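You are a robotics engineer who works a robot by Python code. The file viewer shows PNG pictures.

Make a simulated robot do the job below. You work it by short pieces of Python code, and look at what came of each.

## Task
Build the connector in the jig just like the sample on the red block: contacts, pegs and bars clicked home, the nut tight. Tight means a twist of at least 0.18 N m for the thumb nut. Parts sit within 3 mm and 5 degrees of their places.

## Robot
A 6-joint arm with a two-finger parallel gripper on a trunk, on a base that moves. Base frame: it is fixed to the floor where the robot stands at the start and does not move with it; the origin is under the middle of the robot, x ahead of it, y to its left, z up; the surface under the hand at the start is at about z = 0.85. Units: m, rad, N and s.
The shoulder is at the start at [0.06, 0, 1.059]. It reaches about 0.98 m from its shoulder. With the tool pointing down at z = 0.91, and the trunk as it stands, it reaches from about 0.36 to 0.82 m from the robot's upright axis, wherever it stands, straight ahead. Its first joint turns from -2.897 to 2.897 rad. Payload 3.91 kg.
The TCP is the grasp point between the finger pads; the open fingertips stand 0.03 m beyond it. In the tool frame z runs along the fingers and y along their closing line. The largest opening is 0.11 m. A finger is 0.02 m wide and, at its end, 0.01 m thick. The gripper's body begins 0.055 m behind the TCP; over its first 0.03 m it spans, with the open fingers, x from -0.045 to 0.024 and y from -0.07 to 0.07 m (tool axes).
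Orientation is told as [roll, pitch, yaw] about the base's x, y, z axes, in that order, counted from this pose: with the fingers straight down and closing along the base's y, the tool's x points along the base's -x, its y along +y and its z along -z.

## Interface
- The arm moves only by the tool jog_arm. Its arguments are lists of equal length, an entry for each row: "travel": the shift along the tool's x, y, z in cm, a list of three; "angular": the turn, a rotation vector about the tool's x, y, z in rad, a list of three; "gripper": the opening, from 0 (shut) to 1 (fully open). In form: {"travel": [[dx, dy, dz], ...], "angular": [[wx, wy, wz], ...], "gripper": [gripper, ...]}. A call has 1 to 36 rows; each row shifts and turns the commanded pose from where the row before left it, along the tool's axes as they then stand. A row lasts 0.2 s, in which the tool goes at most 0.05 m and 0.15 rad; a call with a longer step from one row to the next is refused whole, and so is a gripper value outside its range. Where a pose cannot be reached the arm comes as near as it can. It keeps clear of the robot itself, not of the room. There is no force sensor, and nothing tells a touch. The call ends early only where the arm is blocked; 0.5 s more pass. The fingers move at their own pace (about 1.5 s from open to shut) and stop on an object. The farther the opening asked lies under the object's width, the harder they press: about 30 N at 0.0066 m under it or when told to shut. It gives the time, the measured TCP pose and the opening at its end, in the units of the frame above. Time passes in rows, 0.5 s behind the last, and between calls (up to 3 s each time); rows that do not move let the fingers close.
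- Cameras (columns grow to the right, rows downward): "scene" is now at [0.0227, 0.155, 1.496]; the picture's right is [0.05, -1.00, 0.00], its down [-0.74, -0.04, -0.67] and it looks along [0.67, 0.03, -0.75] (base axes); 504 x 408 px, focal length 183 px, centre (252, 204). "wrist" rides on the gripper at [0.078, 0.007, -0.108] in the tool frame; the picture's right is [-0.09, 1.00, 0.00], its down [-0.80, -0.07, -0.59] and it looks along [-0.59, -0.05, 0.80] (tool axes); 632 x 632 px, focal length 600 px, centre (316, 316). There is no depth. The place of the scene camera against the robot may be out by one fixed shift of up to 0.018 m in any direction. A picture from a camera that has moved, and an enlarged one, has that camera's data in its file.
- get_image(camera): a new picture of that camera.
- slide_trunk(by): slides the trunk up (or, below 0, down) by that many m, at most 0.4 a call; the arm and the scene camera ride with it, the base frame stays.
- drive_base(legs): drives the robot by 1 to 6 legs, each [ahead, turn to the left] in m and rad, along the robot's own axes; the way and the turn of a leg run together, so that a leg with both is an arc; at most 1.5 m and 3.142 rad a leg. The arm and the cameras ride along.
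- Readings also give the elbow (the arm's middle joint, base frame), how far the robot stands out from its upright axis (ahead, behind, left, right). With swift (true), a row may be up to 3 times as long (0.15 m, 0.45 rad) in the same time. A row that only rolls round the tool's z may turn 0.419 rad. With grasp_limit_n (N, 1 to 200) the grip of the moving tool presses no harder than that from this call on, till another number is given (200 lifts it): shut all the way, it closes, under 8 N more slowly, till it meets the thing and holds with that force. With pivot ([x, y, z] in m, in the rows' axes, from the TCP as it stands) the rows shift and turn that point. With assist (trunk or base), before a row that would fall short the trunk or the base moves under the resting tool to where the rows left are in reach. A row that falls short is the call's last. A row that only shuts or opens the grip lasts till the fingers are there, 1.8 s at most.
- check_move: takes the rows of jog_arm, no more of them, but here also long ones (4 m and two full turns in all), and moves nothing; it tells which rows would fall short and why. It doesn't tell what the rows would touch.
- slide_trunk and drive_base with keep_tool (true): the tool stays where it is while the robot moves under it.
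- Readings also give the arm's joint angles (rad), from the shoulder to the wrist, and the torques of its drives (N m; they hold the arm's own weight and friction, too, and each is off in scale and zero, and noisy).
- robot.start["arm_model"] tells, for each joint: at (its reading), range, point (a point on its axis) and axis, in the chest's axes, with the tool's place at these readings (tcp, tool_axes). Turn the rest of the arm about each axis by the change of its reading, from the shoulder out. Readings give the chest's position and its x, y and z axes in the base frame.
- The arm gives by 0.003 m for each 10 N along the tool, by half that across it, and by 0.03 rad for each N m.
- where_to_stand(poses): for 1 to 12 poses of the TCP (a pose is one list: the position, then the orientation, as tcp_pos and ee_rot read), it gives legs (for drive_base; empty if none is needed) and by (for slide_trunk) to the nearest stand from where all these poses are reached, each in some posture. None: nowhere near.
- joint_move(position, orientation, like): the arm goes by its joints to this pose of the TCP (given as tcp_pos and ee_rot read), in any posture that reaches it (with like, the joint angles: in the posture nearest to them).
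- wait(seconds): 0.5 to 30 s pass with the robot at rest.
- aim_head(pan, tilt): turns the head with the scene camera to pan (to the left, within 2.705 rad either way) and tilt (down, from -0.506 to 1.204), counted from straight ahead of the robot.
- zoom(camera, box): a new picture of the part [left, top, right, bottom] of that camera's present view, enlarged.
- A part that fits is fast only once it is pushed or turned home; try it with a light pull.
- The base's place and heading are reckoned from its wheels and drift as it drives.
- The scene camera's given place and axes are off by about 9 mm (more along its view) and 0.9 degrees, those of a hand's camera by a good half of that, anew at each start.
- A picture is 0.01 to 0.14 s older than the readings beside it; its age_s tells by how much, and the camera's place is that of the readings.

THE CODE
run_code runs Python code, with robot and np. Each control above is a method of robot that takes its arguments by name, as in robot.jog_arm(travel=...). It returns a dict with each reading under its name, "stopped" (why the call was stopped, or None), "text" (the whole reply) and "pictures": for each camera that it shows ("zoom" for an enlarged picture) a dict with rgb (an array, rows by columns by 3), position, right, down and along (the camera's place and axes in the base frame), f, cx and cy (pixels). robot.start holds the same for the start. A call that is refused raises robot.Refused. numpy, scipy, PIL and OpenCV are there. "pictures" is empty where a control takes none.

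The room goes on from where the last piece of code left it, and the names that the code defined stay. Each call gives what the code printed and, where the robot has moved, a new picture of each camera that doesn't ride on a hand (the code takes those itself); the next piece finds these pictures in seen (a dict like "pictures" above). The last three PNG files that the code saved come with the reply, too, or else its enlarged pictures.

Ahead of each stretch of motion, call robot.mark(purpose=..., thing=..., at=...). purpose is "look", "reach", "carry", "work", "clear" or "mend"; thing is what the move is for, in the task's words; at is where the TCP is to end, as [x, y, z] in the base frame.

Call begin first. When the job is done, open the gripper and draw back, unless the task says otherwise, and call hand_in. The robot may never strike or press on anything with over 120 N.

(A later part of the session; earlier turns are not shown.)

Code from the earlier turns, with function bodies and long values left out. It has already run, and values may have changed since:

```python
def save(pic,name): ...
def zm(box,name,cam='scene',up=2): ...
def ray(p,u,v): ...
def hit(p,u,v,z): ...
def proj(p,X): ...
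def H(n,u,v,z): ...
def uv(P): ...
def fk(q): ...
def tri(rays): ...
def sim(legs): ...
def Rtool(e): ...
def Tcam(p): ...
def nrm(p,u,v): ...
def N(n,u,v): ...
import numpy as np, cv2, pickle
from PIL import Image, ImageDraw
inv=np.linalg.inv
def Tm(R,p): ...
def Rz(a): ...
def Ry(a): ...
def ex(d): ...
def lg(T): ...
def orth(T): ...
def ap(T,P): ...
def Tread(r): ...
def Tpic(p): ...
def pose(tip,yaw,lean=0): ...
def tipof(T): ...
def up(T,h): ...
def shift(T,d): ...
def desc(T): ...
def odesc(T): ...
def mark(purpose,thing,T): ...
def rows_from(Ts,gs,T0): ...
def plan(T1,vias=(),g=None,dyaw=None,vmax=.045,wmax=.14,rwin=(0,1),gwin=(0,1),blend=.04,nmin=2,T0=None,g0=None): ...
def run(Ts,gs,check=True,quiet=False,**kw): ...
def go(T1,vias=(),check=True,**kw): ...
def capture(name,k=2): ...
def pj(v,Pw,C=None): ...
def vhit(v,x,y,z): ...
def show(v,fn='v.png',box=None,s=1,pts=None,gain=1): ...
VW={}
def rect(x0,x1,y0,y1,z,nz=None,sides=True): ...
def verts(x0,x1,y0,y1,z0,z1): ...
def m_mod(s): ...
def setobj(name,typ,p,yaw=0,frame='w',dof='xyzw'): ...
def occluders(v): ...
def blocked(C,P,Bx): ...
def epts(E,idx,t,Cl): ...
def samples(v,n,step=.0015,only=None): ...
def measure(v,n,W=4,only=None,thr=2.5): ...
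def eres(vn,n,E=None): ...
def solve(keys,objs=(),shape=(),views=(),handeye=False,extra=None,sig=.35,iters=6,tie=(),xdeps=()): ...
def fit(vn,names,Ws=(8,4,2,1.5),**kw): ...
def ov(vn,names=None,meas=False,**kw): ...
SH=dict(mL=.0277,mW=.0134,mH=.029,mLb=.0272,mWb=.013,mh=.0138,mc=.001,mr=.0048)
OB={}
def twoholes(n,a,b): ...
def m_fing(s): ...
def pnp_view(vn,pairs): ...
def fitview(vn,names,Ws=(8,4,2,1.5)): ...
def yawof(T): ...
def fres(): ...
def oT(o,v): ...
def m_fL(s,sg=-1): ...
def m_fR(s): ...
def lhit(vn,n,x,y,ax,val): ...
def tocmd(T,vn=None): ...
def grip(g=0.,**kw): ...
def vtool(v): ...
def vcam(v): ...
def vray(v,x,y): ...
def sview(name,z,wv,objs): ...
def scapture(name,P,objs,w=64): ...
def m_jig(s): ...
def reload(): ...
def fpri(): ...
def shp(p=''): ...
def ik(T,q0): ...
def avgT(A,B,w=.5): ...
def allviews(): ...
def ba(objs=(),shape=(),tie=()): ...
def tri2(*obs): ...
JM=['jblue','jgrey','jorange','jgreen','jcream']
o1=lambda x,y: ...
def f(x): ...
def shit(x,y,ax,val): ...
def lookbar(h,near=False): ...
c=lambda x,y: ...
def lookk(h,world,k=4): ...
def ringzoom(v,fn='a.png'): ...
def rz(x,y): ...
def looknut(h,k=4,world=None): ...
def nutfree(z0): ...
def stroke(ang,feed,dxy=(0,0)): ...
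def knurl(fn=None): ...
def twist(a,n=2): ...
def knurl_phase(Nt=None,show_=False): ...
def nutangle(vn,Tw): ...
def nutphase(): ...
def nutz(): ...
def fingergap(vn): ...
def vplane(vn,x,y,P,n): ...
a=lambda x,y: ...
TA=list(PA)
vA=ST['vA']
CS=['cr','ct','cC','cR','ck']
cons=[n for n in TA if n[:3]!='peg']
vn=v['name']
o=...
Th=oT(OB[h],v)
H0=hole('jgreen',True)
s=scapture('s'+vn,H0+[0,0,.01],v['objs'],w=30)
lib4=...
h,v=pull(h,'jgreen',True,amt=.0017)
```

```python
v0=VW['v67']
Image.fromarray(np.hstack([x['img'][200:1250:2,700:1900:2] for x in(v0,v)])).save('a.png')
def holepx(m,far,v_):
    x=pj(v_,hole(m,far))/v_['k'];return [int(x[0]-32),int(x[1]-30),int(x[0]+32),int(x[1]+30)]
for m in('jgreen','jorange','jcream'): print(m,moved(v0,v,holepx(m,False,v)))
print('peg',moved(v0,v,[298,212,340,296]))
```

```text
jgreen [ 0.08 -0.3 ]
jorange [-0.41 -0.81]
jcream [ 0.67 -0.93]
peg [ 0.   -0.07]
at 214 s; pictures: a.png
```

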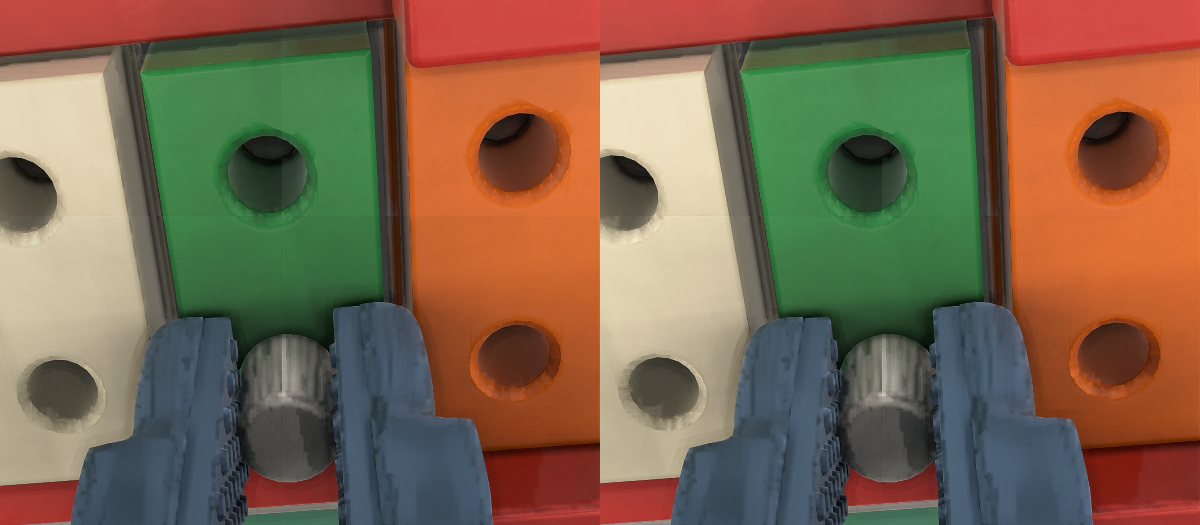

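```python
lib4+=r'''
def done(name,typ,mod,far):
    setobj('in_'+name,typ,hole(mod,far)+[0,0,.017 if typ=='peg' else .057]);ST['posts'].append('in_'+name)
def reach(name,lean,what,grel=.02,zapp=None,appvia=None,depth=None):
    typ=OB[name]['type'];depth=depth or (.0135 if typ=='peg' else .0225)
    G=pose(OB[name]['T'][:3,3]-[0,0,depth],-.7,lean);p=tipof(ST['cmd']);q=tipof(G)
    vias=[[p[0],p[1],max(.985,p[2]+.05)],[.66,-.078,.985]]+(appvia or [[q[0],q[1],zapp or .965]])
    Ts,gs=tailed(G,vias,g0=grel,g=.024,gwin=(.2,.7),blend=.035,tail=(.003,2))
    g_=ST['g'];ST['g']=grel;d=clearance(Ts,gs,skip=[name,ST['posts'][-1]]);ST['g']=g_;assert d>.002
    mark('reach',what,G);run([ST['cmd'].copy()]+Ts,[grel]+gs)
    v=capture(nv(),4);vn=v['name'];near=[n for n in ST['posts'] if n in TA];v['objs']=near+['trayA']
    v['sig']=np.array([.0008]*3+[.0008]*3)
    for W in(4,2.5,1.5,1.2):
        for n in near+['trayA']: measure(v,n,W)
        o=solve([(vn,n) for n in near+['trayA']],views=[vn],sig=.2,iters=3)
    v.pop('sig');o.update(fit(vn,[name],(2,1.5,1.2),objs=[name],sig=.2))
    print(vn,{k[1]:x for k,x in o.items()},'d',np.round(v['d']*1000,1),'in tool',odesc(inv(vtool(v))@OB[name]['T']));return v
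'''
open('lib4.py','w').write(lib4);reload()
done('peg1','peg','jgreen',True)
v=reach('peg2',0,'white peg',grel=.021,zapp=.96)
ov(v['name'],s=.45)
```

```text
clear mm [('hand/handleF', 4.0), ('hand/modules', 6.0), ('hand/trayA', 6.5), ('hand/brown', 7.5)]
t218.1 rows 19 tip [914.6 -86.4 874.5] rpy [ 0.   0.  -0.7] | read-cmd mm [ 0.5 -0.7  2.2] mrad [-3. -2. -1.] open 24.4 tq [0.84, -25.9, -1.79, -9.9, 0.0, -0.24, -0.11]
v69 {'yellow': (9, 0.81), 'brown': (84, 0.6), 'blue': (93, 0.11), 'black1': (99, 0.6), 'peg3': (55, 0.32), 'peg2': (59, 0.2), 'trayA': (32, 0.7)} d [-0.4  0.3  0.4 -0.  -0.3 -0.9] in tool p [ 0.7   0.77 17.82] rpy [-179.81   -0.08  179.28]
at 218 s; pictures: scene, v.png
```

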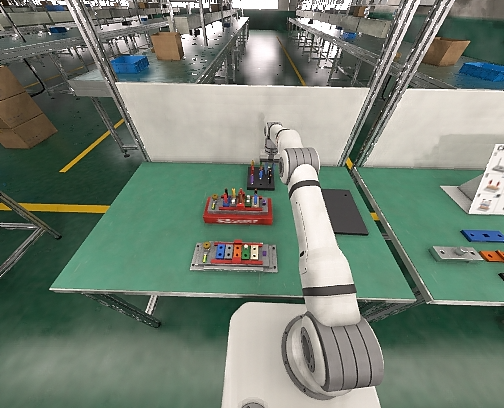

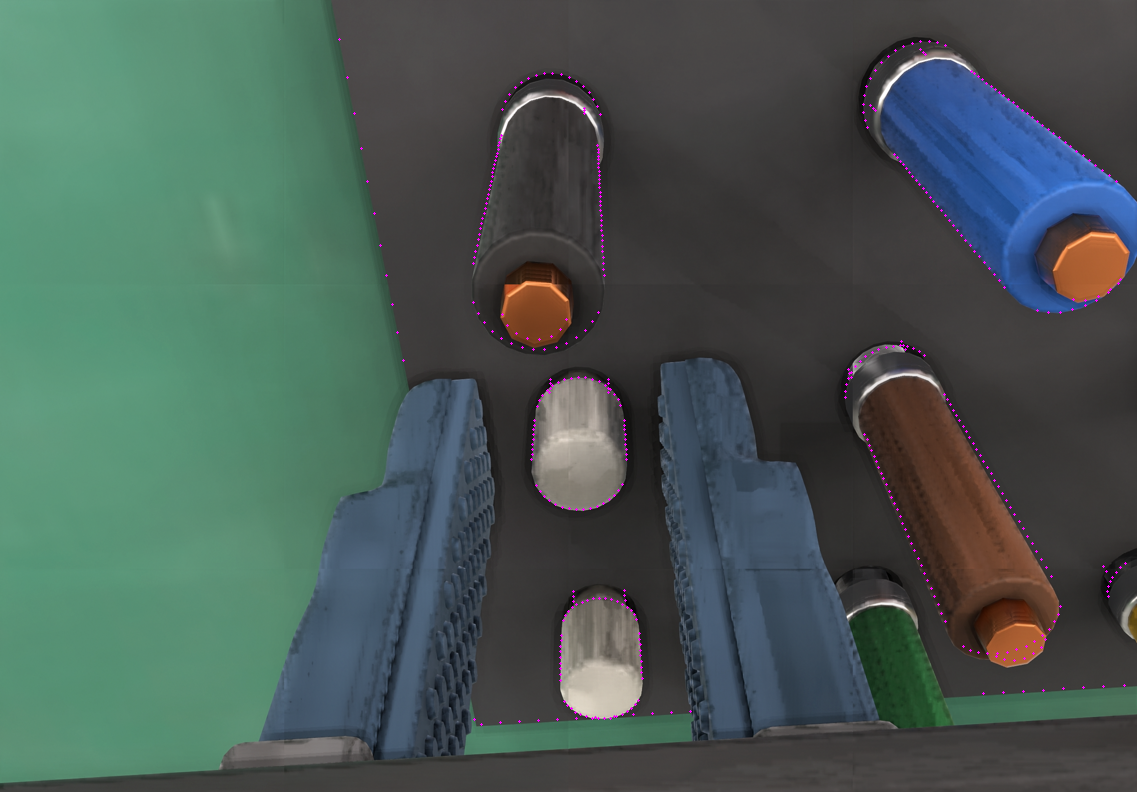

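```python
vn=v['name']
AK=[(vA,n) for n in('purple','black2','blue','trayA')]+[(vn,n) for n in('black1','blue','brown','peg2','peg3','trayA')]+[('sA',n) for n in cons+['peg2','peg3','trayA']]
for n in cons: OB[n]['dof']='xyz'
for W in(2,1.5,1.2):
    for a_,n in AK: measure(VW[a_],n,W)
    o=solve(AK,objs=cons+['peg2','peg3'],shape=CS,views=[vn,vA,'sA'],tie=[cons],sig=.2,iters=3)
print({k:x for k,x in o.items() if k[0]!='sA'});shp('c')
for n in cons: OB[n]['dof']='xy'
print({n:np.round(OB[n]['T'][:3,3]*1000,1) for n in TA})
h,v=take('peg2','hq0','jgreen',False,0,[(0,0,.10)],'white peg',hov=.0055)
ov(v['name'],s=.6,box=[500,200,2100,1600])
```

```text
{('v64', 'purple'): (67, 0.13), ('v64', 'black2'): (64, 0.19), ('v64', 'blue'): (40, 0.16), ('v64', 'trayA'): (107, 0.02), ('v69', 'black1'): (102, 0.06), ('v69', 'blue'): (94, 0.07), ('v69', 'brown'): (98, 0.06), ('v69', 'peg2'): (59, 0.18), ('v69', 'peg3'): (55, 0.1), ('v69', 'trayA'): (32, 0.09)}
{'cr': 5.8, 'ct': 4.35, 'cc': 51.1, 'cC': 56.58, 'cR': 6.42, 'ck': 2.89, 'cp': 4.3, 'cL': 77.1}
{'yellow': array([954.9,   3. , 928.1]), 'red1': array([914.9,   3.7, 928.1]), 'red2': array([875.7,   4.1, 928.1]), 'purple': array([835.8,   4.5, 928.1]), 'green': array([954.4, -42. , 928.1]), 'brown': array([914.9, -41.5, 928.1]), 'blue': array([874.9, -41. , 928.1]), 'black1': array([874.3, -86. , 928.1]), 'black2': array([834.6, -85.5, 928.1]), 'peg1': array([835.1, -40.5, 888. ]), 'peg3': array([954.1, -86.9, 888. ]), 'peg2': array([914.2, -86.4, 888. ])}
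in tool p [ 0.73  0.77 17.78] rpy [-179.79   -0.05  179.23]
t218.8 rows 1 tip [914.6 -86.4 874.5] rpy [ 0.   0.  -0.7] | read-cmd mm [ 0.8 -0.7  1.8] mrad [-3. -2. -1.] open 11.4 tq [1.11, -25.61, -1.73, -10.24, -0.06, -0.13, -0.12]
clear mm [('part/modules', 5.4), ('hand/trayA', 9.1), ('hand/handleN', 13.7), ('hand/brown', 14.0)]
t222.7 rows 18 tip [432.4  21.  919.5] rpy [ 0.   -0.05 -0.7 ] | read-cmd mm [-0.8  0.9  0.4] mrad [-3. -1. -1.] open 11.4 tq [1.14, -9.09, -1.68, -6.9, -0.01, -0.11, -0.11]
v70 [(106, 0.08), (183, 0.08), (73, 0.06), (92, 0.29), (92, 0.15), {('v70', 'hq1'): (66, 0.15)}] true-cmd [-0.29  0.12  1.46]
  in hand p [ 0.52 -0.04 17.78] rpy [180.    -0.72 180.  ] | top-hole [-0.1   0.11 40.46] tip-hole [-0.46  0.02  6.96]
at 223 s; pictures: scene, v.png
```

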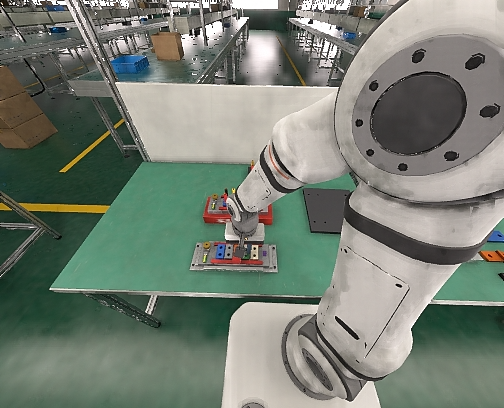

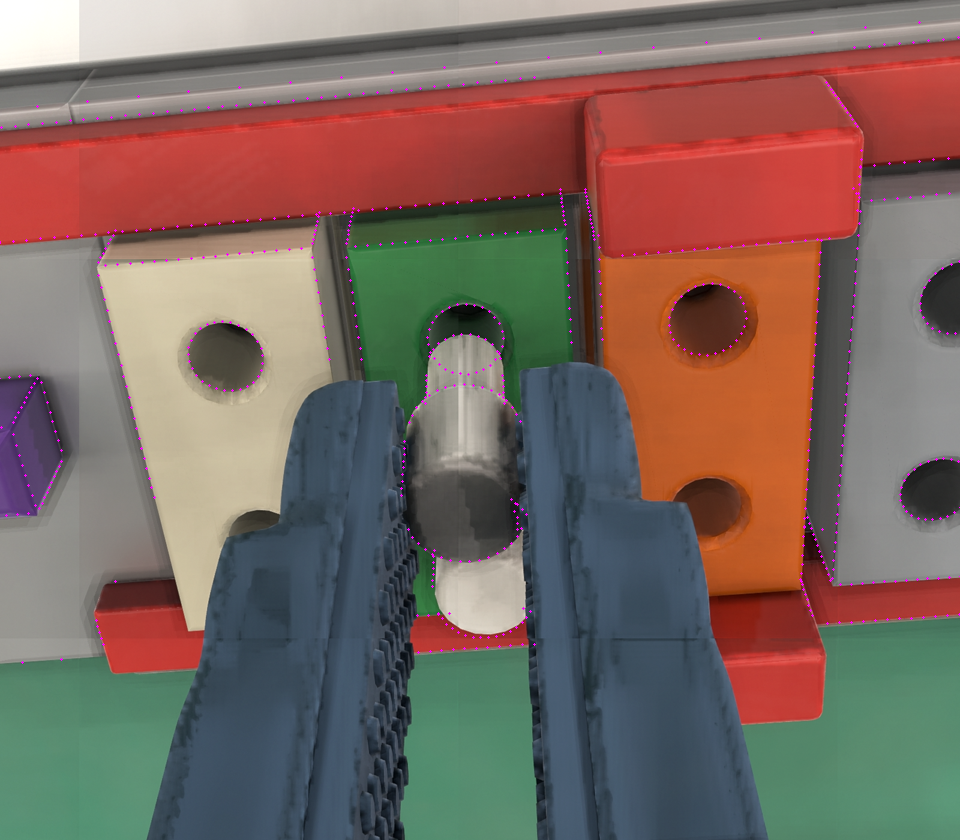

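```python
OB[h]['T']=OB['hq0']['T'].copy();OB[h]['dof']='xy';fit(v['name'],[h],(2,1.2),objs=[h])
h,v=enter(h,'jgreen',False)
h,v=press(h,'jgreen',False,'white peg')
assert height(h,'jgreen',False)<.0178
h,v=pull(h,'jgreen',False,amt=.002)
ov(v['name'],[h],s=.7,box=[980,600,1580,1350],fn='a.png')
```

```text
t224.0 rows 5 tip [432.6  21.  906.6] rpy [ 0.   -0.05 -0.7 ] | read-cmd mm [0.3 0.6 2. ] mrad [-3. -1. -1.] open 11.4 tq [1.06, -9.6, -1.77, -5.21, -0.01, -0.2, -0.15]
v71 [(78, 0.09), (184, 0.09), (63, 0.07), (79, 0.67), (89, 0.11), {('v71', 'hq2'): (54, 0.28)}] true-cmd [-0.23  0.44  2.12]
  in hand p [ 0.71 -0.04 17.75] rpy [180.    -0.05 180.  ] | top-hole [ 0.04  0.43 28.2 ] tip-hole [ 0.06  0.31 -5.3 ]
t225.3 rows 5 tip [432.6  21.  890.7] rpy [ 0.   -0.05 -0.7 ] | read-cmd mm [0.2 1.2 4.9] mrad [-1. -2. -1.] open 11.4 tq [0.71, -6.44, -1.67, -2.83, -0.03, -0.22, -0.08]
v72 [(53, 0.11), (184, 0.08), (52, 0.14), (65, 0.5), (80, 0.17), {('v72', 'hq3'): (44, 0.34)}] true-cmd [-0.24  0.44  5.48]
  in hand p [ 0.71 -0.04 17.52] rpy [180.    -0.05 180.  ] | top-hole [ 0.01  0.39 15.89] tip-hole [  0.08   0.36 -17.61]
t226.1 rows 3 tip [432.6  21.  897.4] rpy [ 0.   -0.05 -0.7 ] | read-cmd mm [-0.4  0.4 -0.4] mrad [-3. -1. -1.] open 11.4 tq [0.83, -11.01, -1.66, -6.71, -0.02, -0.28, -0.14]
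v73 [(53, 0.1), (184, 0.09), (54, 0.15), (66, 0.56), (80, 0.11), {('v73', 'hq4'): (44, 0.34)}] true-cmd [-0.51  0.29 -0.48]
  in hand p [ 0.71 -0.04 17.52] rpy [180.    -0.05 180.  ] | top-hole [-0.24  0.28 16.6 ] tip-hole [ -0.24   0.17 -16.9 ]
  pull: rose 0.72 mm; background px [0.69 0.42]
at 226 s; pictures: scene, a.png
```

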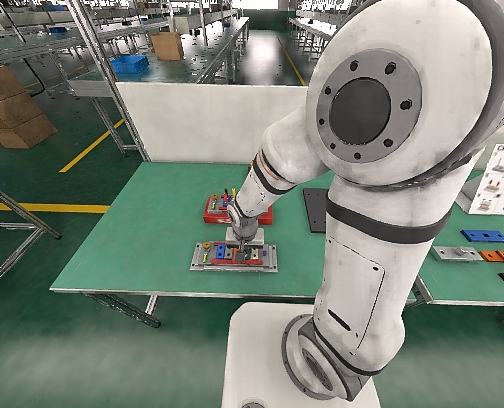

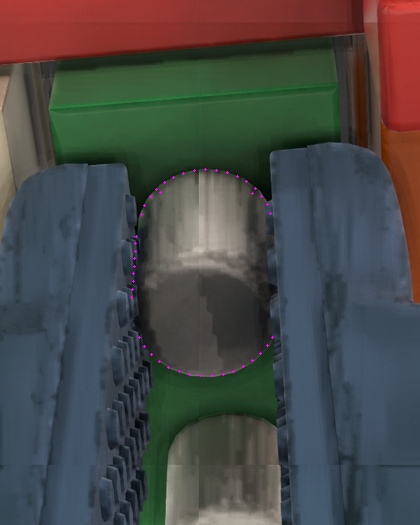

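```python
done('peg2','peg','jgreen',False)
v=reach('peg3',10,'white peg',grel=.021,zapp=.96)
ov(v['name'],s=.45)
s=scapture('sj7',Jp(0,-.02,.02),jigobjs(),w=42)
for n in JM[1:]: measure(s,n,1.2)
solve([('sj7',n) for n in JM[1:]],views=['sj7'])
for n in('in_peg1','in_peg2'):
    OB[n]['dof']='z';print(n,fit('sj7',[n],(2,1.2),objs=[n]),(OB[n]['T'][2,3]-OB['jgreen']['T'][2,3])*1000)
ov('sj7',['in_peg1','in_peg2'],s=1.6,fn='a.png')
```

```text
clear mm [('hand/trayA', 4.7), ('hand/handleN', 5.2), ('hand/modules', 7.0), ('hand/green', 7.4)]
t231.0 rows 21 tip [954.1 -86.9 874.5] rpy [ -0.  -10.   -0.7] | read-cmd mm [ 1.8 -1.9  1.2] mrad [2. 5. 1.] open 24.6 tq [0.13, -25.54, -1.66, -10.85, -0.02, -0.29, -0.07]
v74 {'green': (70, 0.81), 'brown': (85, 0.12), 'peg3': (57, 0.17), 'trayA': (26, 0.04)} d [ 0.7  0.5 -0.3  0.6 -0.1 -0.4] in tool p [-1.2   0.89 17.42] rpy [-179.9    -9.78  179.36]
in_peg1 {('sj7', 'in_peg1'): (53, 0.68)} 15.857852488358692
in_peg2 {('sj7', 'in_peg2'): (52, 0.63)} 15.844137927683576
at 231 s; pictures: scene, v.png, a.png
```

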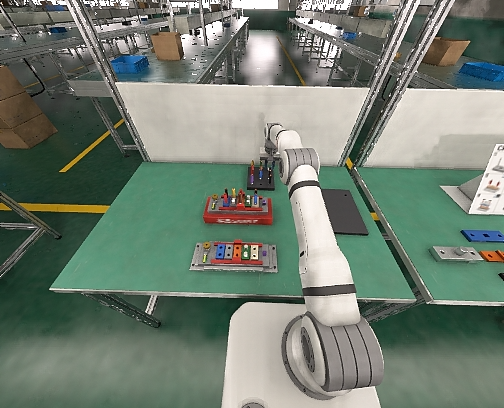

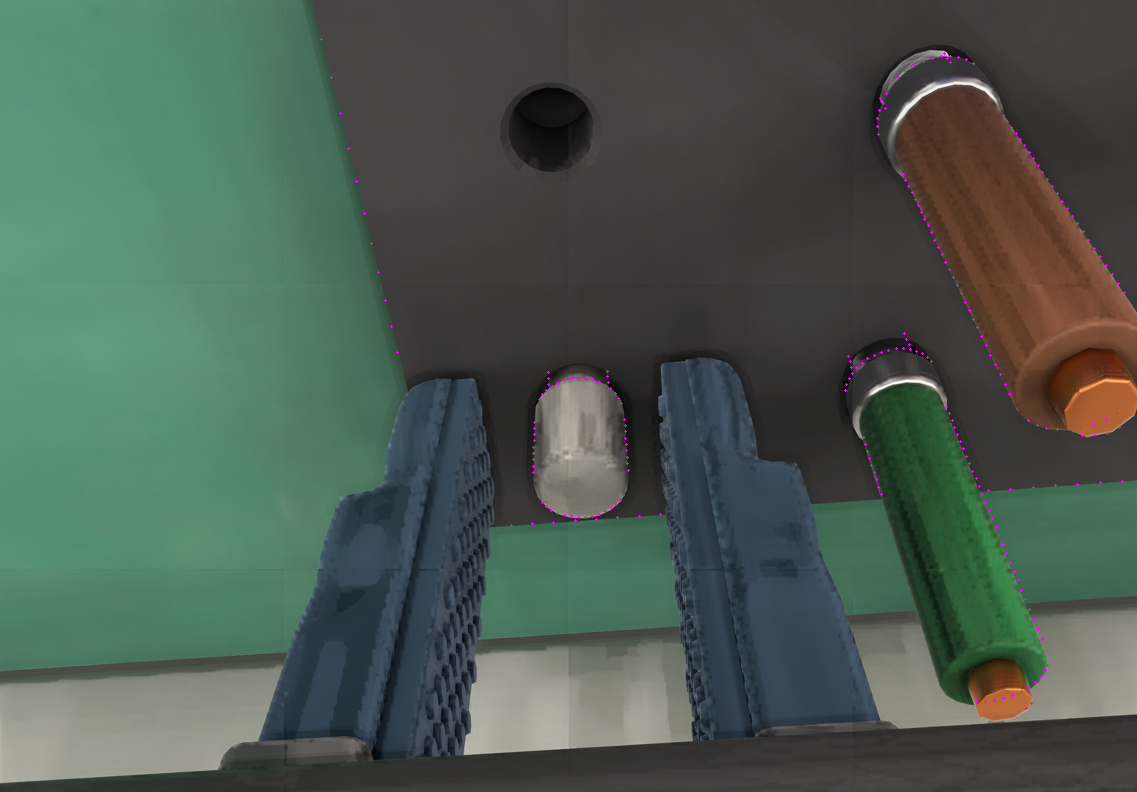

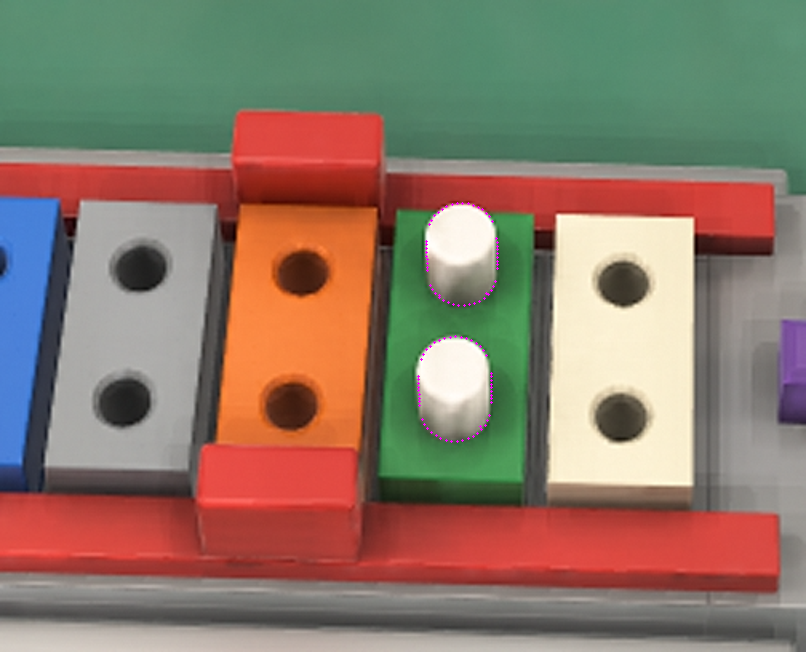

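```python
lib4=lib4.replace("Hh=.0168 if","Hh=.016 if").replace("hold(h,typ,Th,dof='xyp')","hold(h,typ,Th,dof='xy' if typ=='peg' else 'xyp')").replace("[0,0,.017 if typ=='peg' else .057]","[0,0,.016 if typ=='peg' else .0565]");open('lib4.py','w').write(lib4);reload()
h,v=take('peg3','hr0','jgrey',False,10,[(0,0,.045),(-.025,-.035,.095)],'white peg',hov=.0055)
ov(v['name'],s=.6,box=[500,200,2100,1600])
```

```text
in tool p [-1.2   0.89 17.42] rpy [-179.9    -9.78  179.36]
t231.8 rows 1 tip [954.1 -86.9 874.5] rpy [ -0.  -10.   -0.7] | read-cmd mm [ 2.  -1.5  0.9] mrad [2. 5. 1.] open 11.5 tq [0.86, -25.9, -1.8, -10.29, -0.03, -0.35, -0.13]
clear mm [('part/modules', 5.3), ('hand/trayA', 7.2), ('hand/handleN', 11.9), ('hand/green', 13.9)]
t236.3 rows 20 tip [433.2  81.4 919.1] rpy [ 0.   -9.78 -0.7 ] | read-cmd mm [1.  0.  0.5] mrad [2. 1. 1.] open 11.5 tq [0.46, -9.96, -1.76, -6.79, -0.14, -0.18, -0.09]
v75 [(118, 0.11), (93, 0.19), (77, 0.09), (112, 0.53), (135, 0.09), {('v75', 'hr1'): (65, 0.32)}] true-cmd [-0.2  -0.23  1.02]
  in hand p [-1.29  0.12 17.42] rpy [180.    -9.78 180.  ] | top-hole [-0.1  -0.12 40.04] tip-hole [-0.13 -0.08  6.54]
at 236 s; pictures: scene, v.png
```

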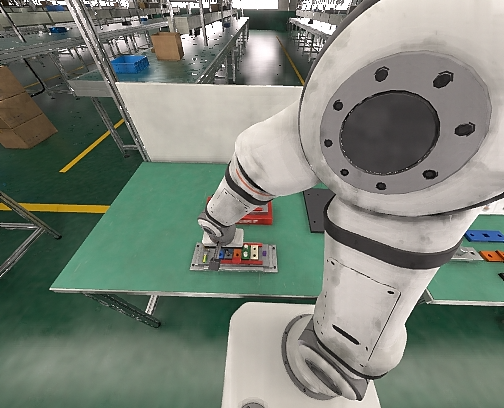

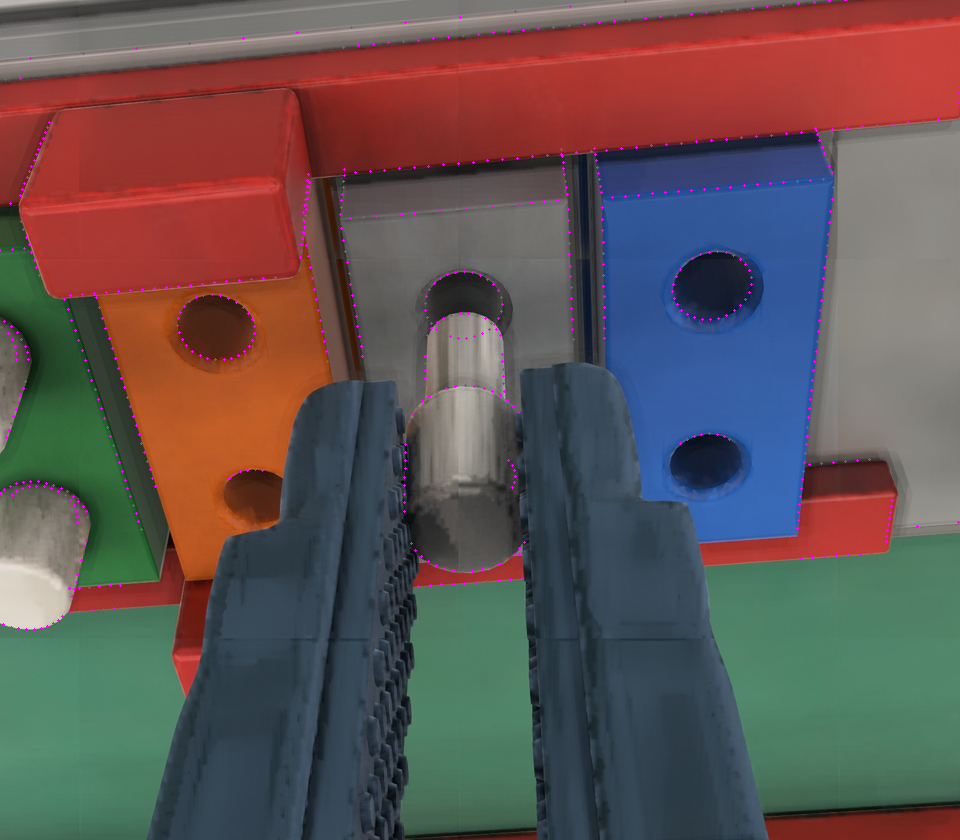

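```python
h,v=enter(h,'jgrey',False)
h,v=press(h,'jgrey',False,'white peg',over=.004)
assert height(h,'jgrey',False)<.0172
h,v=pull(h,'jgrey',False,amt=.002)
ov(v['name'],[h],s=.7,box=[980,600,1580,1350],fn='a.png')
```

```text
t237.7 rows 5 tip [433.4  81.5 906.6] rpy [ 0.   -9.78 -0.7 ] | read-cmd mm [0.7 1.1 0.6] mrad [-4.  7. -0.] open 11.5 tq [1.9, -10.07, -1.66, -7.24, -0.16, -0.63, -0.13]
v76 [(98, 0.14), (97, 0.55), (62, 0.12), (110, 0.48), (115, 0.14), {('v76', 'hr2'): (53, 0.27)}] true-cmd [-0.21  0.04  0.84]
  in hand p [-1.29  0.12 17.33] rpy [180.    -9.78 180.  ] | top-hole [ 0.06  0.29 27.42] tip-hole [-0.14  0.18 -6.08]
t238.9 rows 5 tip [433.4  81.5 891.1] rpy [ 0.   -9.78 -0.7 ] | read-cmd mm [0.6 0.3 5.6] mrad [-4. -3. -1.] open 11.5 tq [-0.69, -6.85, -1.69, -3.78, 0.15, -0.79, -0.06]
v77 [(93, 0.22), (88, 0.37), (55, 0.12), (104, 0.5), (94, 0.18), {('v77', 'hr3'): (42, 0.31)}] true-cmd [-0.51  0.15  5.14]
  in hand p [-1.29  0.12 17.25] rpy [180.    -9.78 180.  ] | top-hole [-0.37  0.39 16.37] tip-hole [ -0.25   0.3  -17.13]
t239.8 rows 3 tip [433.4  81.5 897.5] rpy [ 0.   -9.78 -0.7 ] | read-cmd mm [-0.3  0.8 -0.1] mrad [-6.  4. -0.] open 11.5 tq [-0.2, -12.78, -1.7, -8.56, 0.02, -0.69, -0.17]
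v78 [(94, 0.21), (88, 0.99), (56, 0.18), (107, 0.56), (99, 0.19), {('v78', 'hr4'): (43, 0.34)}] true-cmd [-0.64  0.22 -0.51]
  in hand p [-1.29  0.12 17.27] rpy [180.    -9.78 180.  ] | top-hole [-0.43  0.49 17.05] tip-hole [ -0.49   0.32 -16.45]
  pull: rose 0.68 mm; background px [ 0.1  -0.31]
at 240 s; pictures: scene, a.png
```

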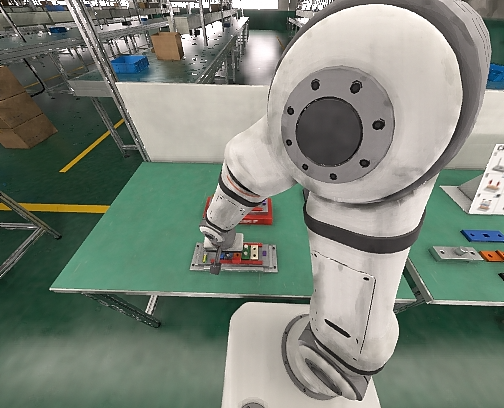

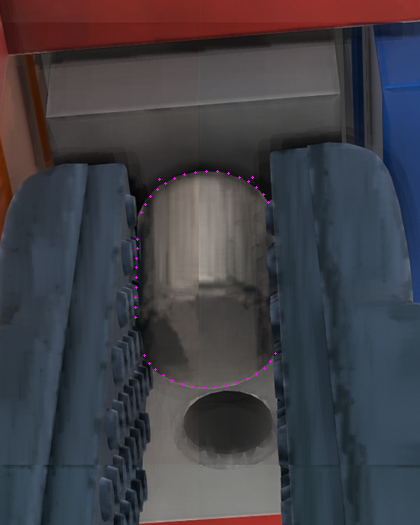

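```python
done('peg3','peg','jgrey',False)
OB['tool']=dict(type='peg',T=np.eye(4),frame='t',dof='')
for x0 in(.010,.0115):
    print([lhit('v64','tool',2*x,2*y,0,x0) for x,y in[(736,404),(790,398),(825,420),(838,460),(846,512),(890,515),(910,590),(960,730),(990,800)]])
v=reach('black2',0,'black contact',grel=.021,zapp=.975,depth=.020)
ov(v['name'],s=.45)
```

```text
[array([10.  , 13.05, 30.08]), array([10.  , 19.78, 30.53]), array([10.  , 23.28, 23.8 ]), array([10.  , 23.49, 13.7 ]), array([10.  , 22.82,  2.3 ]), array([10.  , 27.19,  1.03]), array([ 10.  ,  26.78, -12.79]), array([ 10.  ,  27.16, -33.04]), array([ 10.  ,  27.68, -41.15])]
[array([11.5 , 12.91, 26.96]), array([11.5 , 19.49, 27.4 ]), array([11.5 , 22.9 , 20.83]), array([11.5 , 23.11, 10.95]), array([11.5 , 22.46, -0.18]), array([11.5 , 26.73, -1.42]), array([ 11.5 ,  26.33, -14.93]), array([ 11.5 ,  26.7 , -34.72]), array([ 11.5 ,  27.21, -42.65])]
clear mm [('hand/handleN', 4.4), ('hand/modules', 5.4), ('hand/sample contact', 13.9), ('hand/black1', 25.1)]
t244.0 rows 18 tip [834.6 -85.5 908.1] rpy [ 0.   0.  -0.7] | read-cmd mm [0.3 1.2 2.9] mrad [ 0.  1. -2.] open 23.3 tq [0.91, -22.81, -1.79, -9.28, -0.02, -0.23, -0.13]
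v79 {'red1': (39, 1.09), 'red2': (44, 0.45), 'purple': (26, 0.3), 'black1': (75, 0.57), 'black2': (97, 0.15), 'trayA': (82, 0.06)} d [-0.4 -0.9  1.   0.2 -0.5 -0.7] in tool p [ 1.    0.93 11.29] rpy [180.    -0.06 179.23]
at 244 s; pictures: scene, v.png
```

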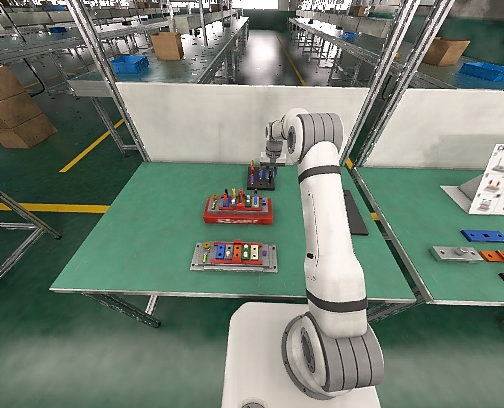

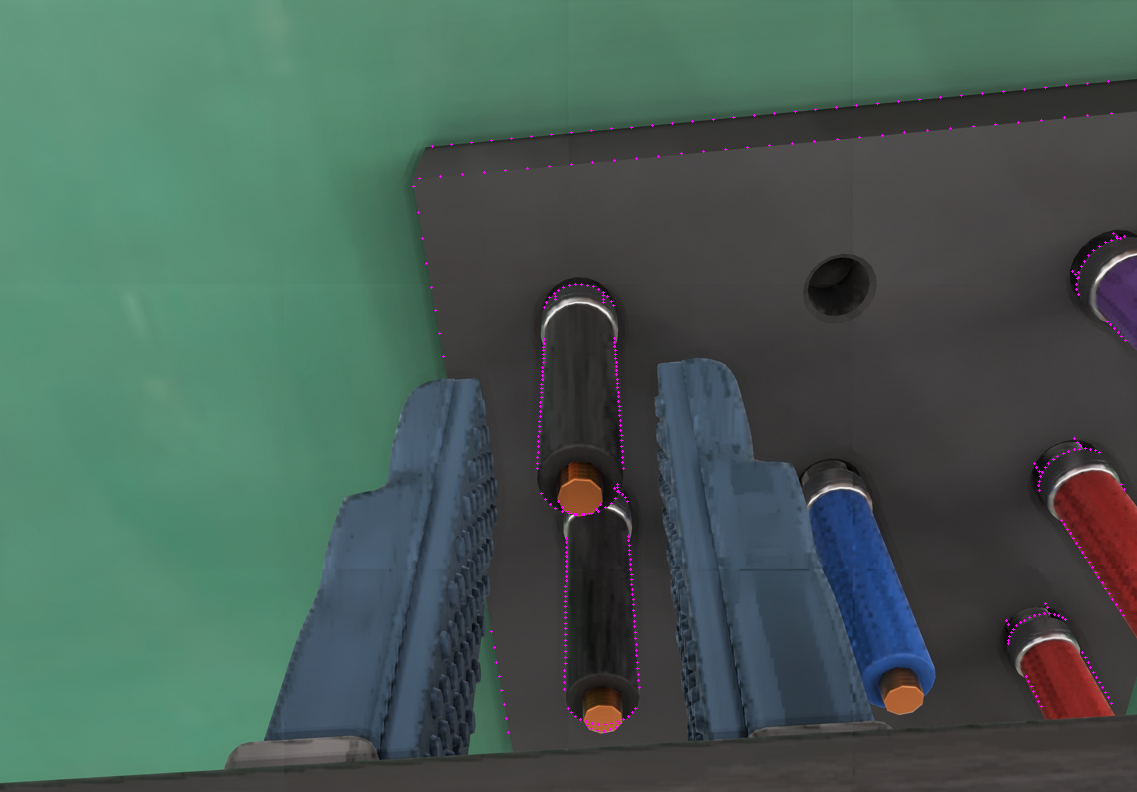

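```python
lib4=lib4.replace("[(0,.03),(.005,.03),(.009,.03),(.011,.024),(.011,.012)]+[(yy,zz) for zz in np.arange(.006,-.056,-.012) for yy in(0,.019)]","[(0,.03),(.005,.03),(.009,.03),(.011,.024),(.011,.012)]+[(yy,zz) for zz in np.arange(.003,-.056,-.011) for yy in(0,.015)]");open('lib4.py','w').write(lib4);reload()
SH['cp']=.00445
h,v=take('black2','hca0','jcream',True,0,[(0,0,.075)],'black contact',hov=.003)
ov(v['name'],s=.8,box=[700,200,1900,1400]);s=scapture('s'+v['name'],hole('jcream',True)+[0,0,.02],v['objs'],w=30);ov(s['name'],[h,'jcream'],s=1.5,fn='b.png')
```

```text
in tool p [ 1.    0.93 11.29] rpy [180.    -0.06 179.23]
t244.7 rows 1 tip [834.6 -85.5 908.1] rpy [ 0.   0.  -0.7] | read-cmd mm [0.5 1.2 2.6] mrad [ 0.  1. -2.] open 10.1 tq [0.96, -22.5, -1.73, -9.62, -0.01, -0.17, -0.14]
clear mm [('part/modules', 2.8), ('part/sample', 11.3), ('part/in_peg1', 18.7), ('hand/black1', 23.2)]
t248.2 rows 16 tip [459.   -9.5 954.1] rpy [ 0.   -0.06 -0.7 ] | read-cmd mm [0.  1.1 1.7] mrad [ 0.  2. -2.] open 10.1 tq [0.74, -8.99, -1.69, -7.78, -0.08, -0.14, -0.06]
v80 [(4, 0.18), (109, 0.08), (158, 0.09), (140, 0.63), (177, 0.1), {('v80', 'hca1'): (97, 0.41)}] true-cmd [-0.44  0.26  2.27]
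  in hand p [ 1.04  0.08 11.29] rpy [180.     0.47 180.  ] | top-hole [-0.48  0.34 82.37] tip-hole [0.24 0.34 5.27]
at 248 s; pictures: scene, v.png, b.png
```

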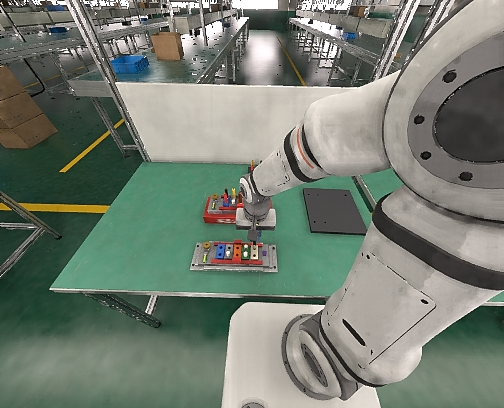

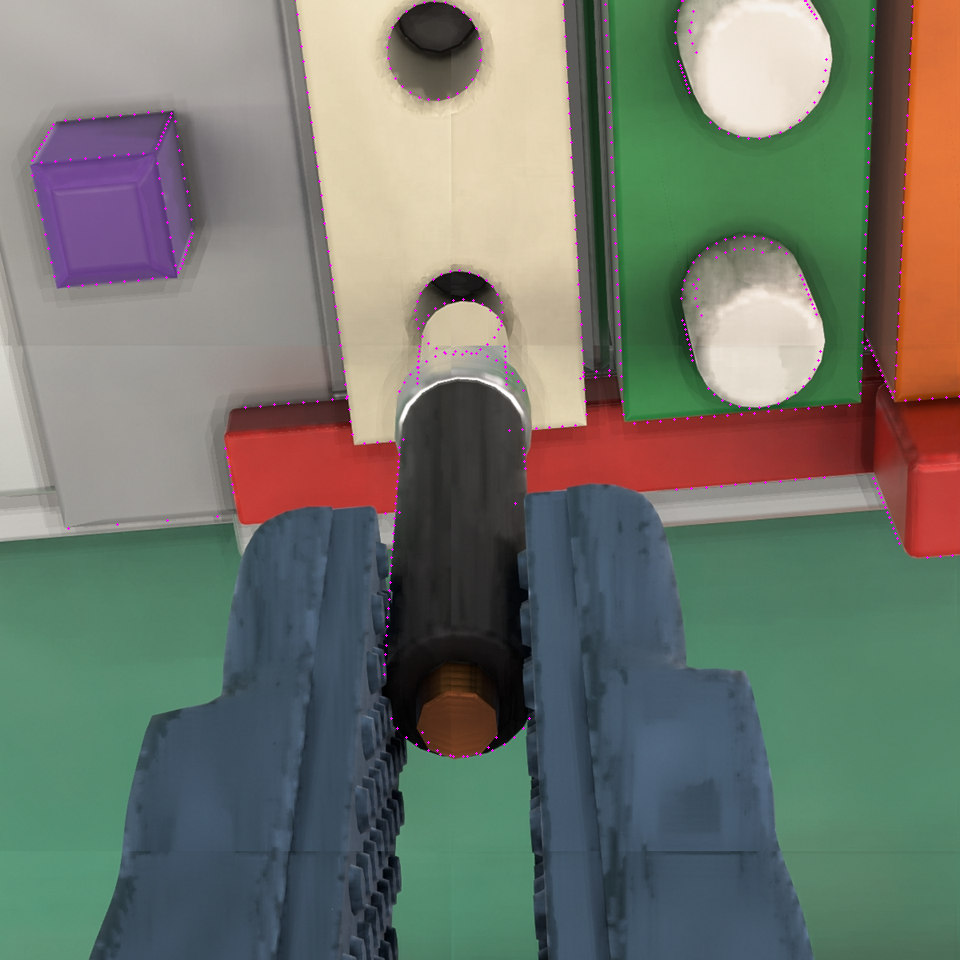

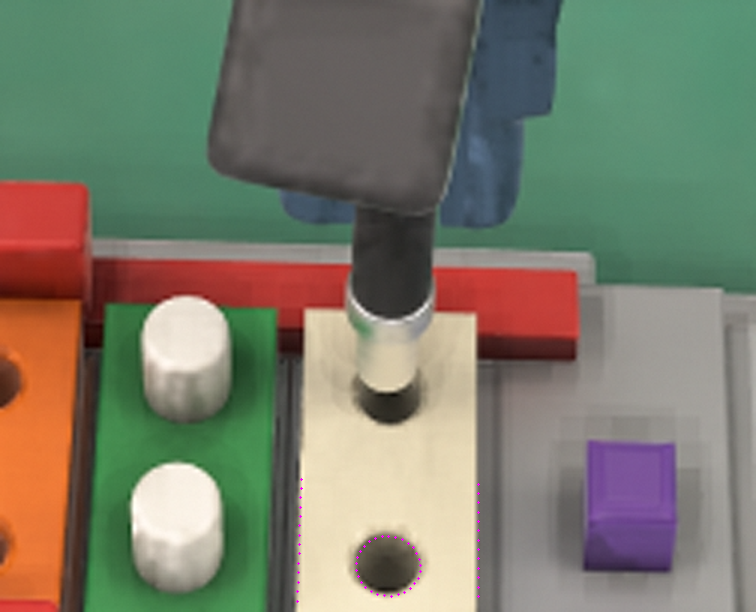

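```python
import inspect
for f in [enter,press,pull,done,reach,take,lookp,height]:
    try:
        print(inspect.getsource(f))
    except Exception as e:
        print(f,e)
print(h, v['name'], SH)
ov(v['name'])
```

```text
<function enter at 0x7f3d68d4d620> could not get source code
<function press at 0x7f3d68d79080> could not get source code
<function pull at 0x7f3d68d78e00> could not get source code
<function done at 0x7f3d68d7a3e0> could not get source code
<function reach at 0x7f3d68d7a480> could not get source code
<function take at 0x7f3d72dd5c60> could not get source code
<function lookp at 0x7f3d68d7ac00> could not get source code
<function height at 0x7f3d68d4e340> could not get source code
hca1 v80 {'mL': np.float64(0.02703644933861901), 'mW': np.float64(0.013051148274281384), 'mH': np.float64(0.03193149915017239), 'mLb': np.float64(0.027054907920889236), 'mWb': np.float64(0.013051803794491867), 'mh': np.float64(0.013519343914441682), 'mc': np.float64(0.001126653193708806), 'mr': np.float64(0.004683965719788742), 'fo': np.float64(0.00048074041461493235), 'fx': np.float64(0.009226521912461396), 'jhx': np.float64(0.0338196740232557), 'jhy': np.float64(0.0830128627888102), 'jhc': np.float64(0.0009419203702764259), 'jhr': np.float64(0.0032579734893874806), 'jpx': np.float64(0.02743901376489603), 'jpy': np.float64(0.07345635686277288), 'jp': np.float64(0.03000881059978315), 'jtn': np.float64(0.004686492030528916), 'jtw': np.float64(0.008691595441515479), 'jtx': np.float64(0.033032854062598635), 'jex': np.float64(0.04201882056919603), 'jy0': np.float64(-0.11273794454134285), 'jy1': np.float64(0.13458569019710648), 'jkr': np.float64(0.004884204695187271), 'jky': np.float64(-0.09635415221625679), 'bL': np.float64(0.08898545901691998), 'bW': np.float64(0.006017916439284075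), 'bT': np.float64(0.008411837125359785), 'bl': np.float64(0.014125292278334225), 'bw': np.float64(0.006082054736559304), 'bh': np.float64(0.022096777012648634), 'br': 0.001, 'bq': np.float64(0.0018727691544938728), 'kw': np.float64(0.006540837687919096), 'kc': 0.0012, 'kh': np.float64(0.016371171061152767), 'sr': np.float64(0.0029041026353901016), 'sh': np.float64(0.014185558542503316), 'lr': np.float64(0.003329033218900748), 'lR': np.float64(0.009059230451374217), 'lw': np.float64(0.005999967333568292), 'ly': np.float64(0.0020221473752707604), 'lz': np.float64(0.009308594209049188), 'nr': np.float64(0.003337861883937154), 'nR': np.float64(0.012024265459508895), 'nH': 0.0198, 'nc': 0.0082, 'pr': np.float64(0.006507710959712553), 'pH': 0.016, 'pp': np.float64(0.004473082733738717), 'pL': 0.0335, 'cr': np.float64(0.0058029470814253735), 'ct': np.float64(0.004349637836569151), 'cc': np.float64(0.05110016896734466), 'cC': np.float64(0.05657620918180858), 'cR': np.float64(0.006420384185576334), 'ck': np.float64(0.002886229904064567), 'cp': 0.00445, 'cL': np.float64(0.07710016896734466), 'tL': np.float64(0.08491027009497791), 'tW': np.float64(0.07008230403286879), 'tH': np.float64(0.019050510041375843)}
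at 248 s; pictures: none, as the robot has not moved
```

```python
import os
h,v=enter(h,'jcream',True)
print(height(h,'jcream',True))
ov(v['name'])
print(os.listdir('.')[-10:])
```

```text
t249.4 rows 5 tip [458.7  -9.8 942.8] rpy [ 0.   -0.06 -0.7 ] | read-cmd mm [1.6 0.9 1.1] mrad [ 0.  4. -2.] open 10.1 tq [0.87, -9.27, -1.66, -6.84, 0.0, -0.23, -0.13]
v81 [(99, 0.07), (160, 0.12), (144, 0.68), (168, 0.11), {('v81', 'hca2'): (86, 0.46)}] true-cmd [ 0.46 -0.06  1.84]
  in hand p [ 1.04  0.08 11.37] rpy [180.     0.47 180.  ] | top-hole [ 0.21 -0.31 70.59] tip-hole [ 0.82 -0.36 -6.51]
0.07059211917063801
['fL.png', 'w1c.png', 'lib2.py', 'printed.txt', 'w0.png', 'pics', 'lib1.py', 'fR.png', 'w1.png', 'b.png']
at 249 s; pictures: scene
```

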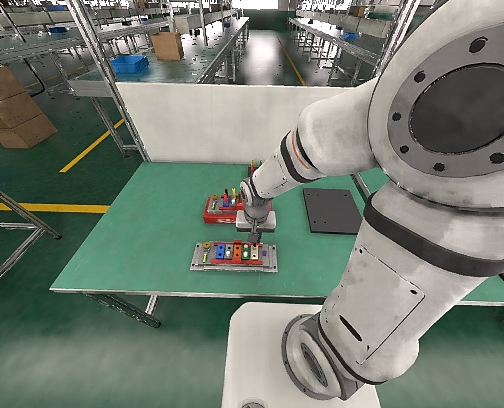

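```python
h,v=press(h,'jcream',True,'black contact',over=.0042)
print(height(h,'jcream',True))
ov(v['name'],s=.5,fn='v.png')
```

```text
t250.6 rows 5 tip [458.7  -9.8 925. ] rpy [ 0.   -0.06 -0.7 ] | read-cmd mm [2.1 0.7 5.1] mrad [ 2. -0. -2.] open 10.1 tq [0.72, -5.78, -1.76, -2.88, 0.05, 0.08, -0.16]
v82 [(79, 0.1), (166, 0.19), (144, 1.03), (154, 0.37), {('v82', 'hca3'): (70, 0.34)}] true-cmd [ 0.91 -0.05  4.78]
  in hand p [ 1.04  0.08 11.33] rpy [180.     0.47 180.  ] | top-hole [ 0.6  -0.36 55.77] tip-hole [  1.45  -0.18 -21.33]
0.05576950992108676
at 251 s; pictures: scene, v.png
```

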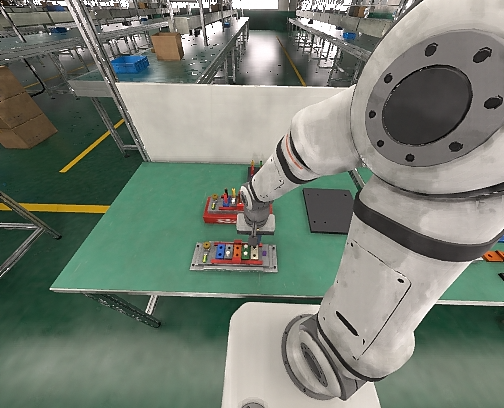

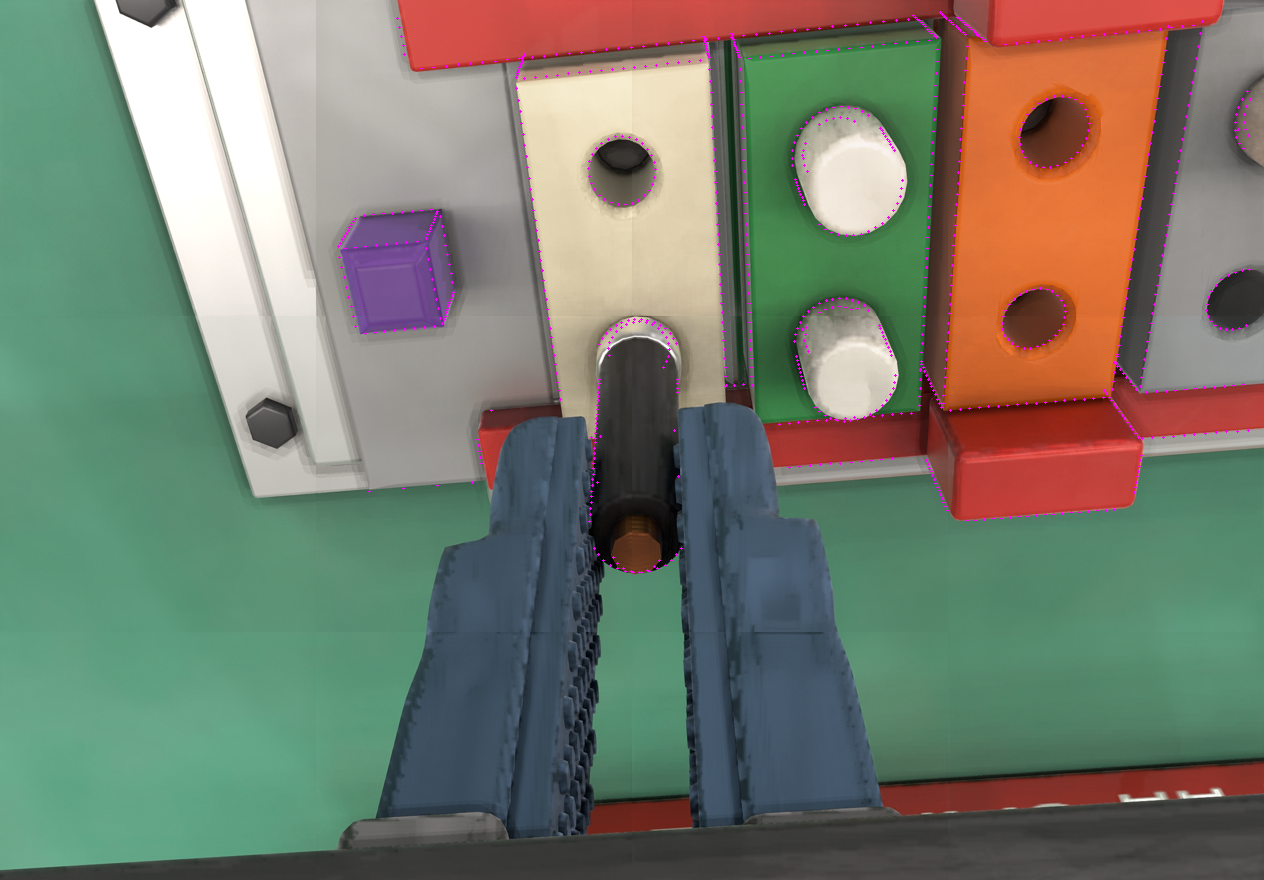

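```python
h,v=pull(h,'jcream',True,amt=.002)
print(height(h,'jcream',True))
ov(v['name'],s=.5,fn='v.png')
```

```text
t251.5 rows 3 tip [458.7  -9.8 931. ] rpy [ 0.   -0.06 -0.7 ] | read-cmd mm [-0.1  0.9 -0.2] mrad [-0. -0. -2.] open 10.1 tq [1.45, -10.26, -1.74, -8.47, 0.07, -0.01, -0.18]
v83 [(84, 0.11), (165, 0.26), (144, 0.8), (151, 0.09), {('v83', 'hca4'): (73, 0.37)}] true-cmd [ 0.42  0.22 -0.59]
  in hand p [ 1.04  0.08 11.34] rpy [180.     0.47 180.  ] | top-hole [ 0.12 -0.05 56.37] tip-hole [  0.92  -0.02 -20.72]
  pull: rose 0.60 mm; background px [-0.41  1.26]
0.05637290065346656
at 252 s; pictures: scene, v.png
```

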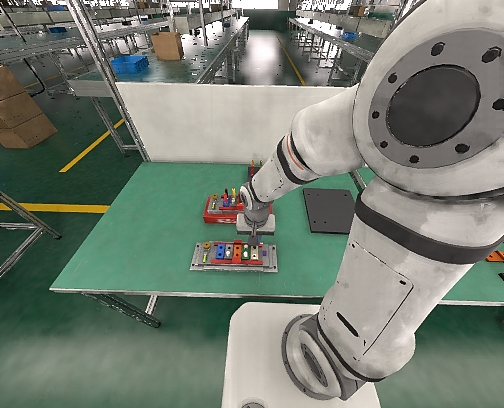

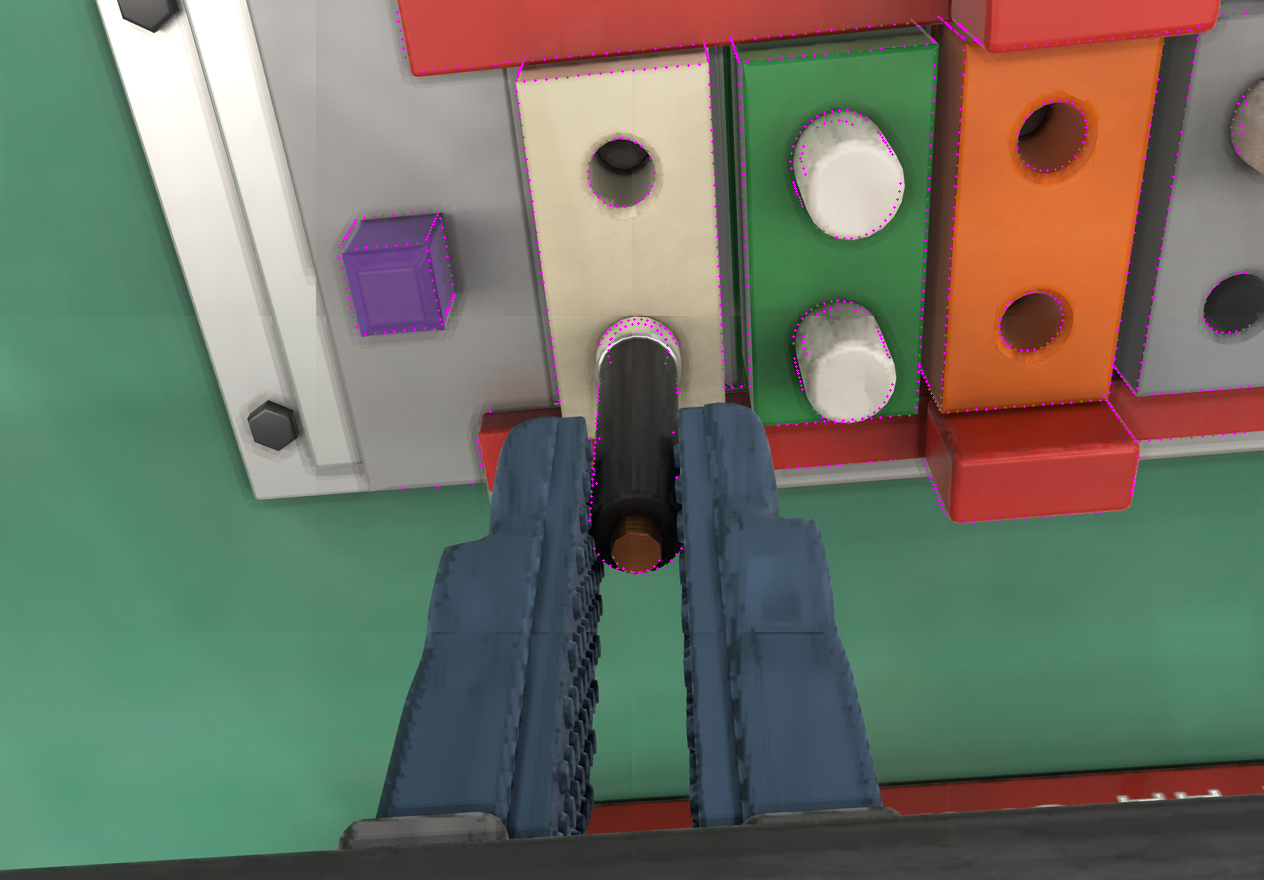

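```python
done('black2','con','jcream',True)
v=reach('black1',0,'black contact',grel=.02,zapp=.975,depth=.020)
ov(v['name'],s=.5,fn='v.png')
```

```text
clear mm [('hand/blue', 13.5), ('hand/in_peg1', 25.4), ('hand/sample contact', 26.4), ('hand/in_peg2', 28.5)]
t255.4 rows 17 tip [874.3 -86.  908.1] rpy [ 0.   0.  -0.7] | read-cmd mm [ 1.1 -0.7  1.8] mrad [ 2.  1. -1.] open 24.4 tq [0.86, -24.23, -1.75, -9.71, -0.03, -0.24, -0.1]
v84 {'yellow': (39, 0.39), 'red1': (45, 0.51), 'red2': (26, 0.48), 'purple': (7, 1.1), 'blue': (99, 0.07), 'black1': (100, 0.13), 'trayA': (22, 0.2)} d [ 0.2 -0.5  0.4  0.  -0.2 -0.5] in tool p [ 0.73  0.86 11.56] rpy [179.85   0.04 179.31]
at 255 s; pictures: scene, v.png
```

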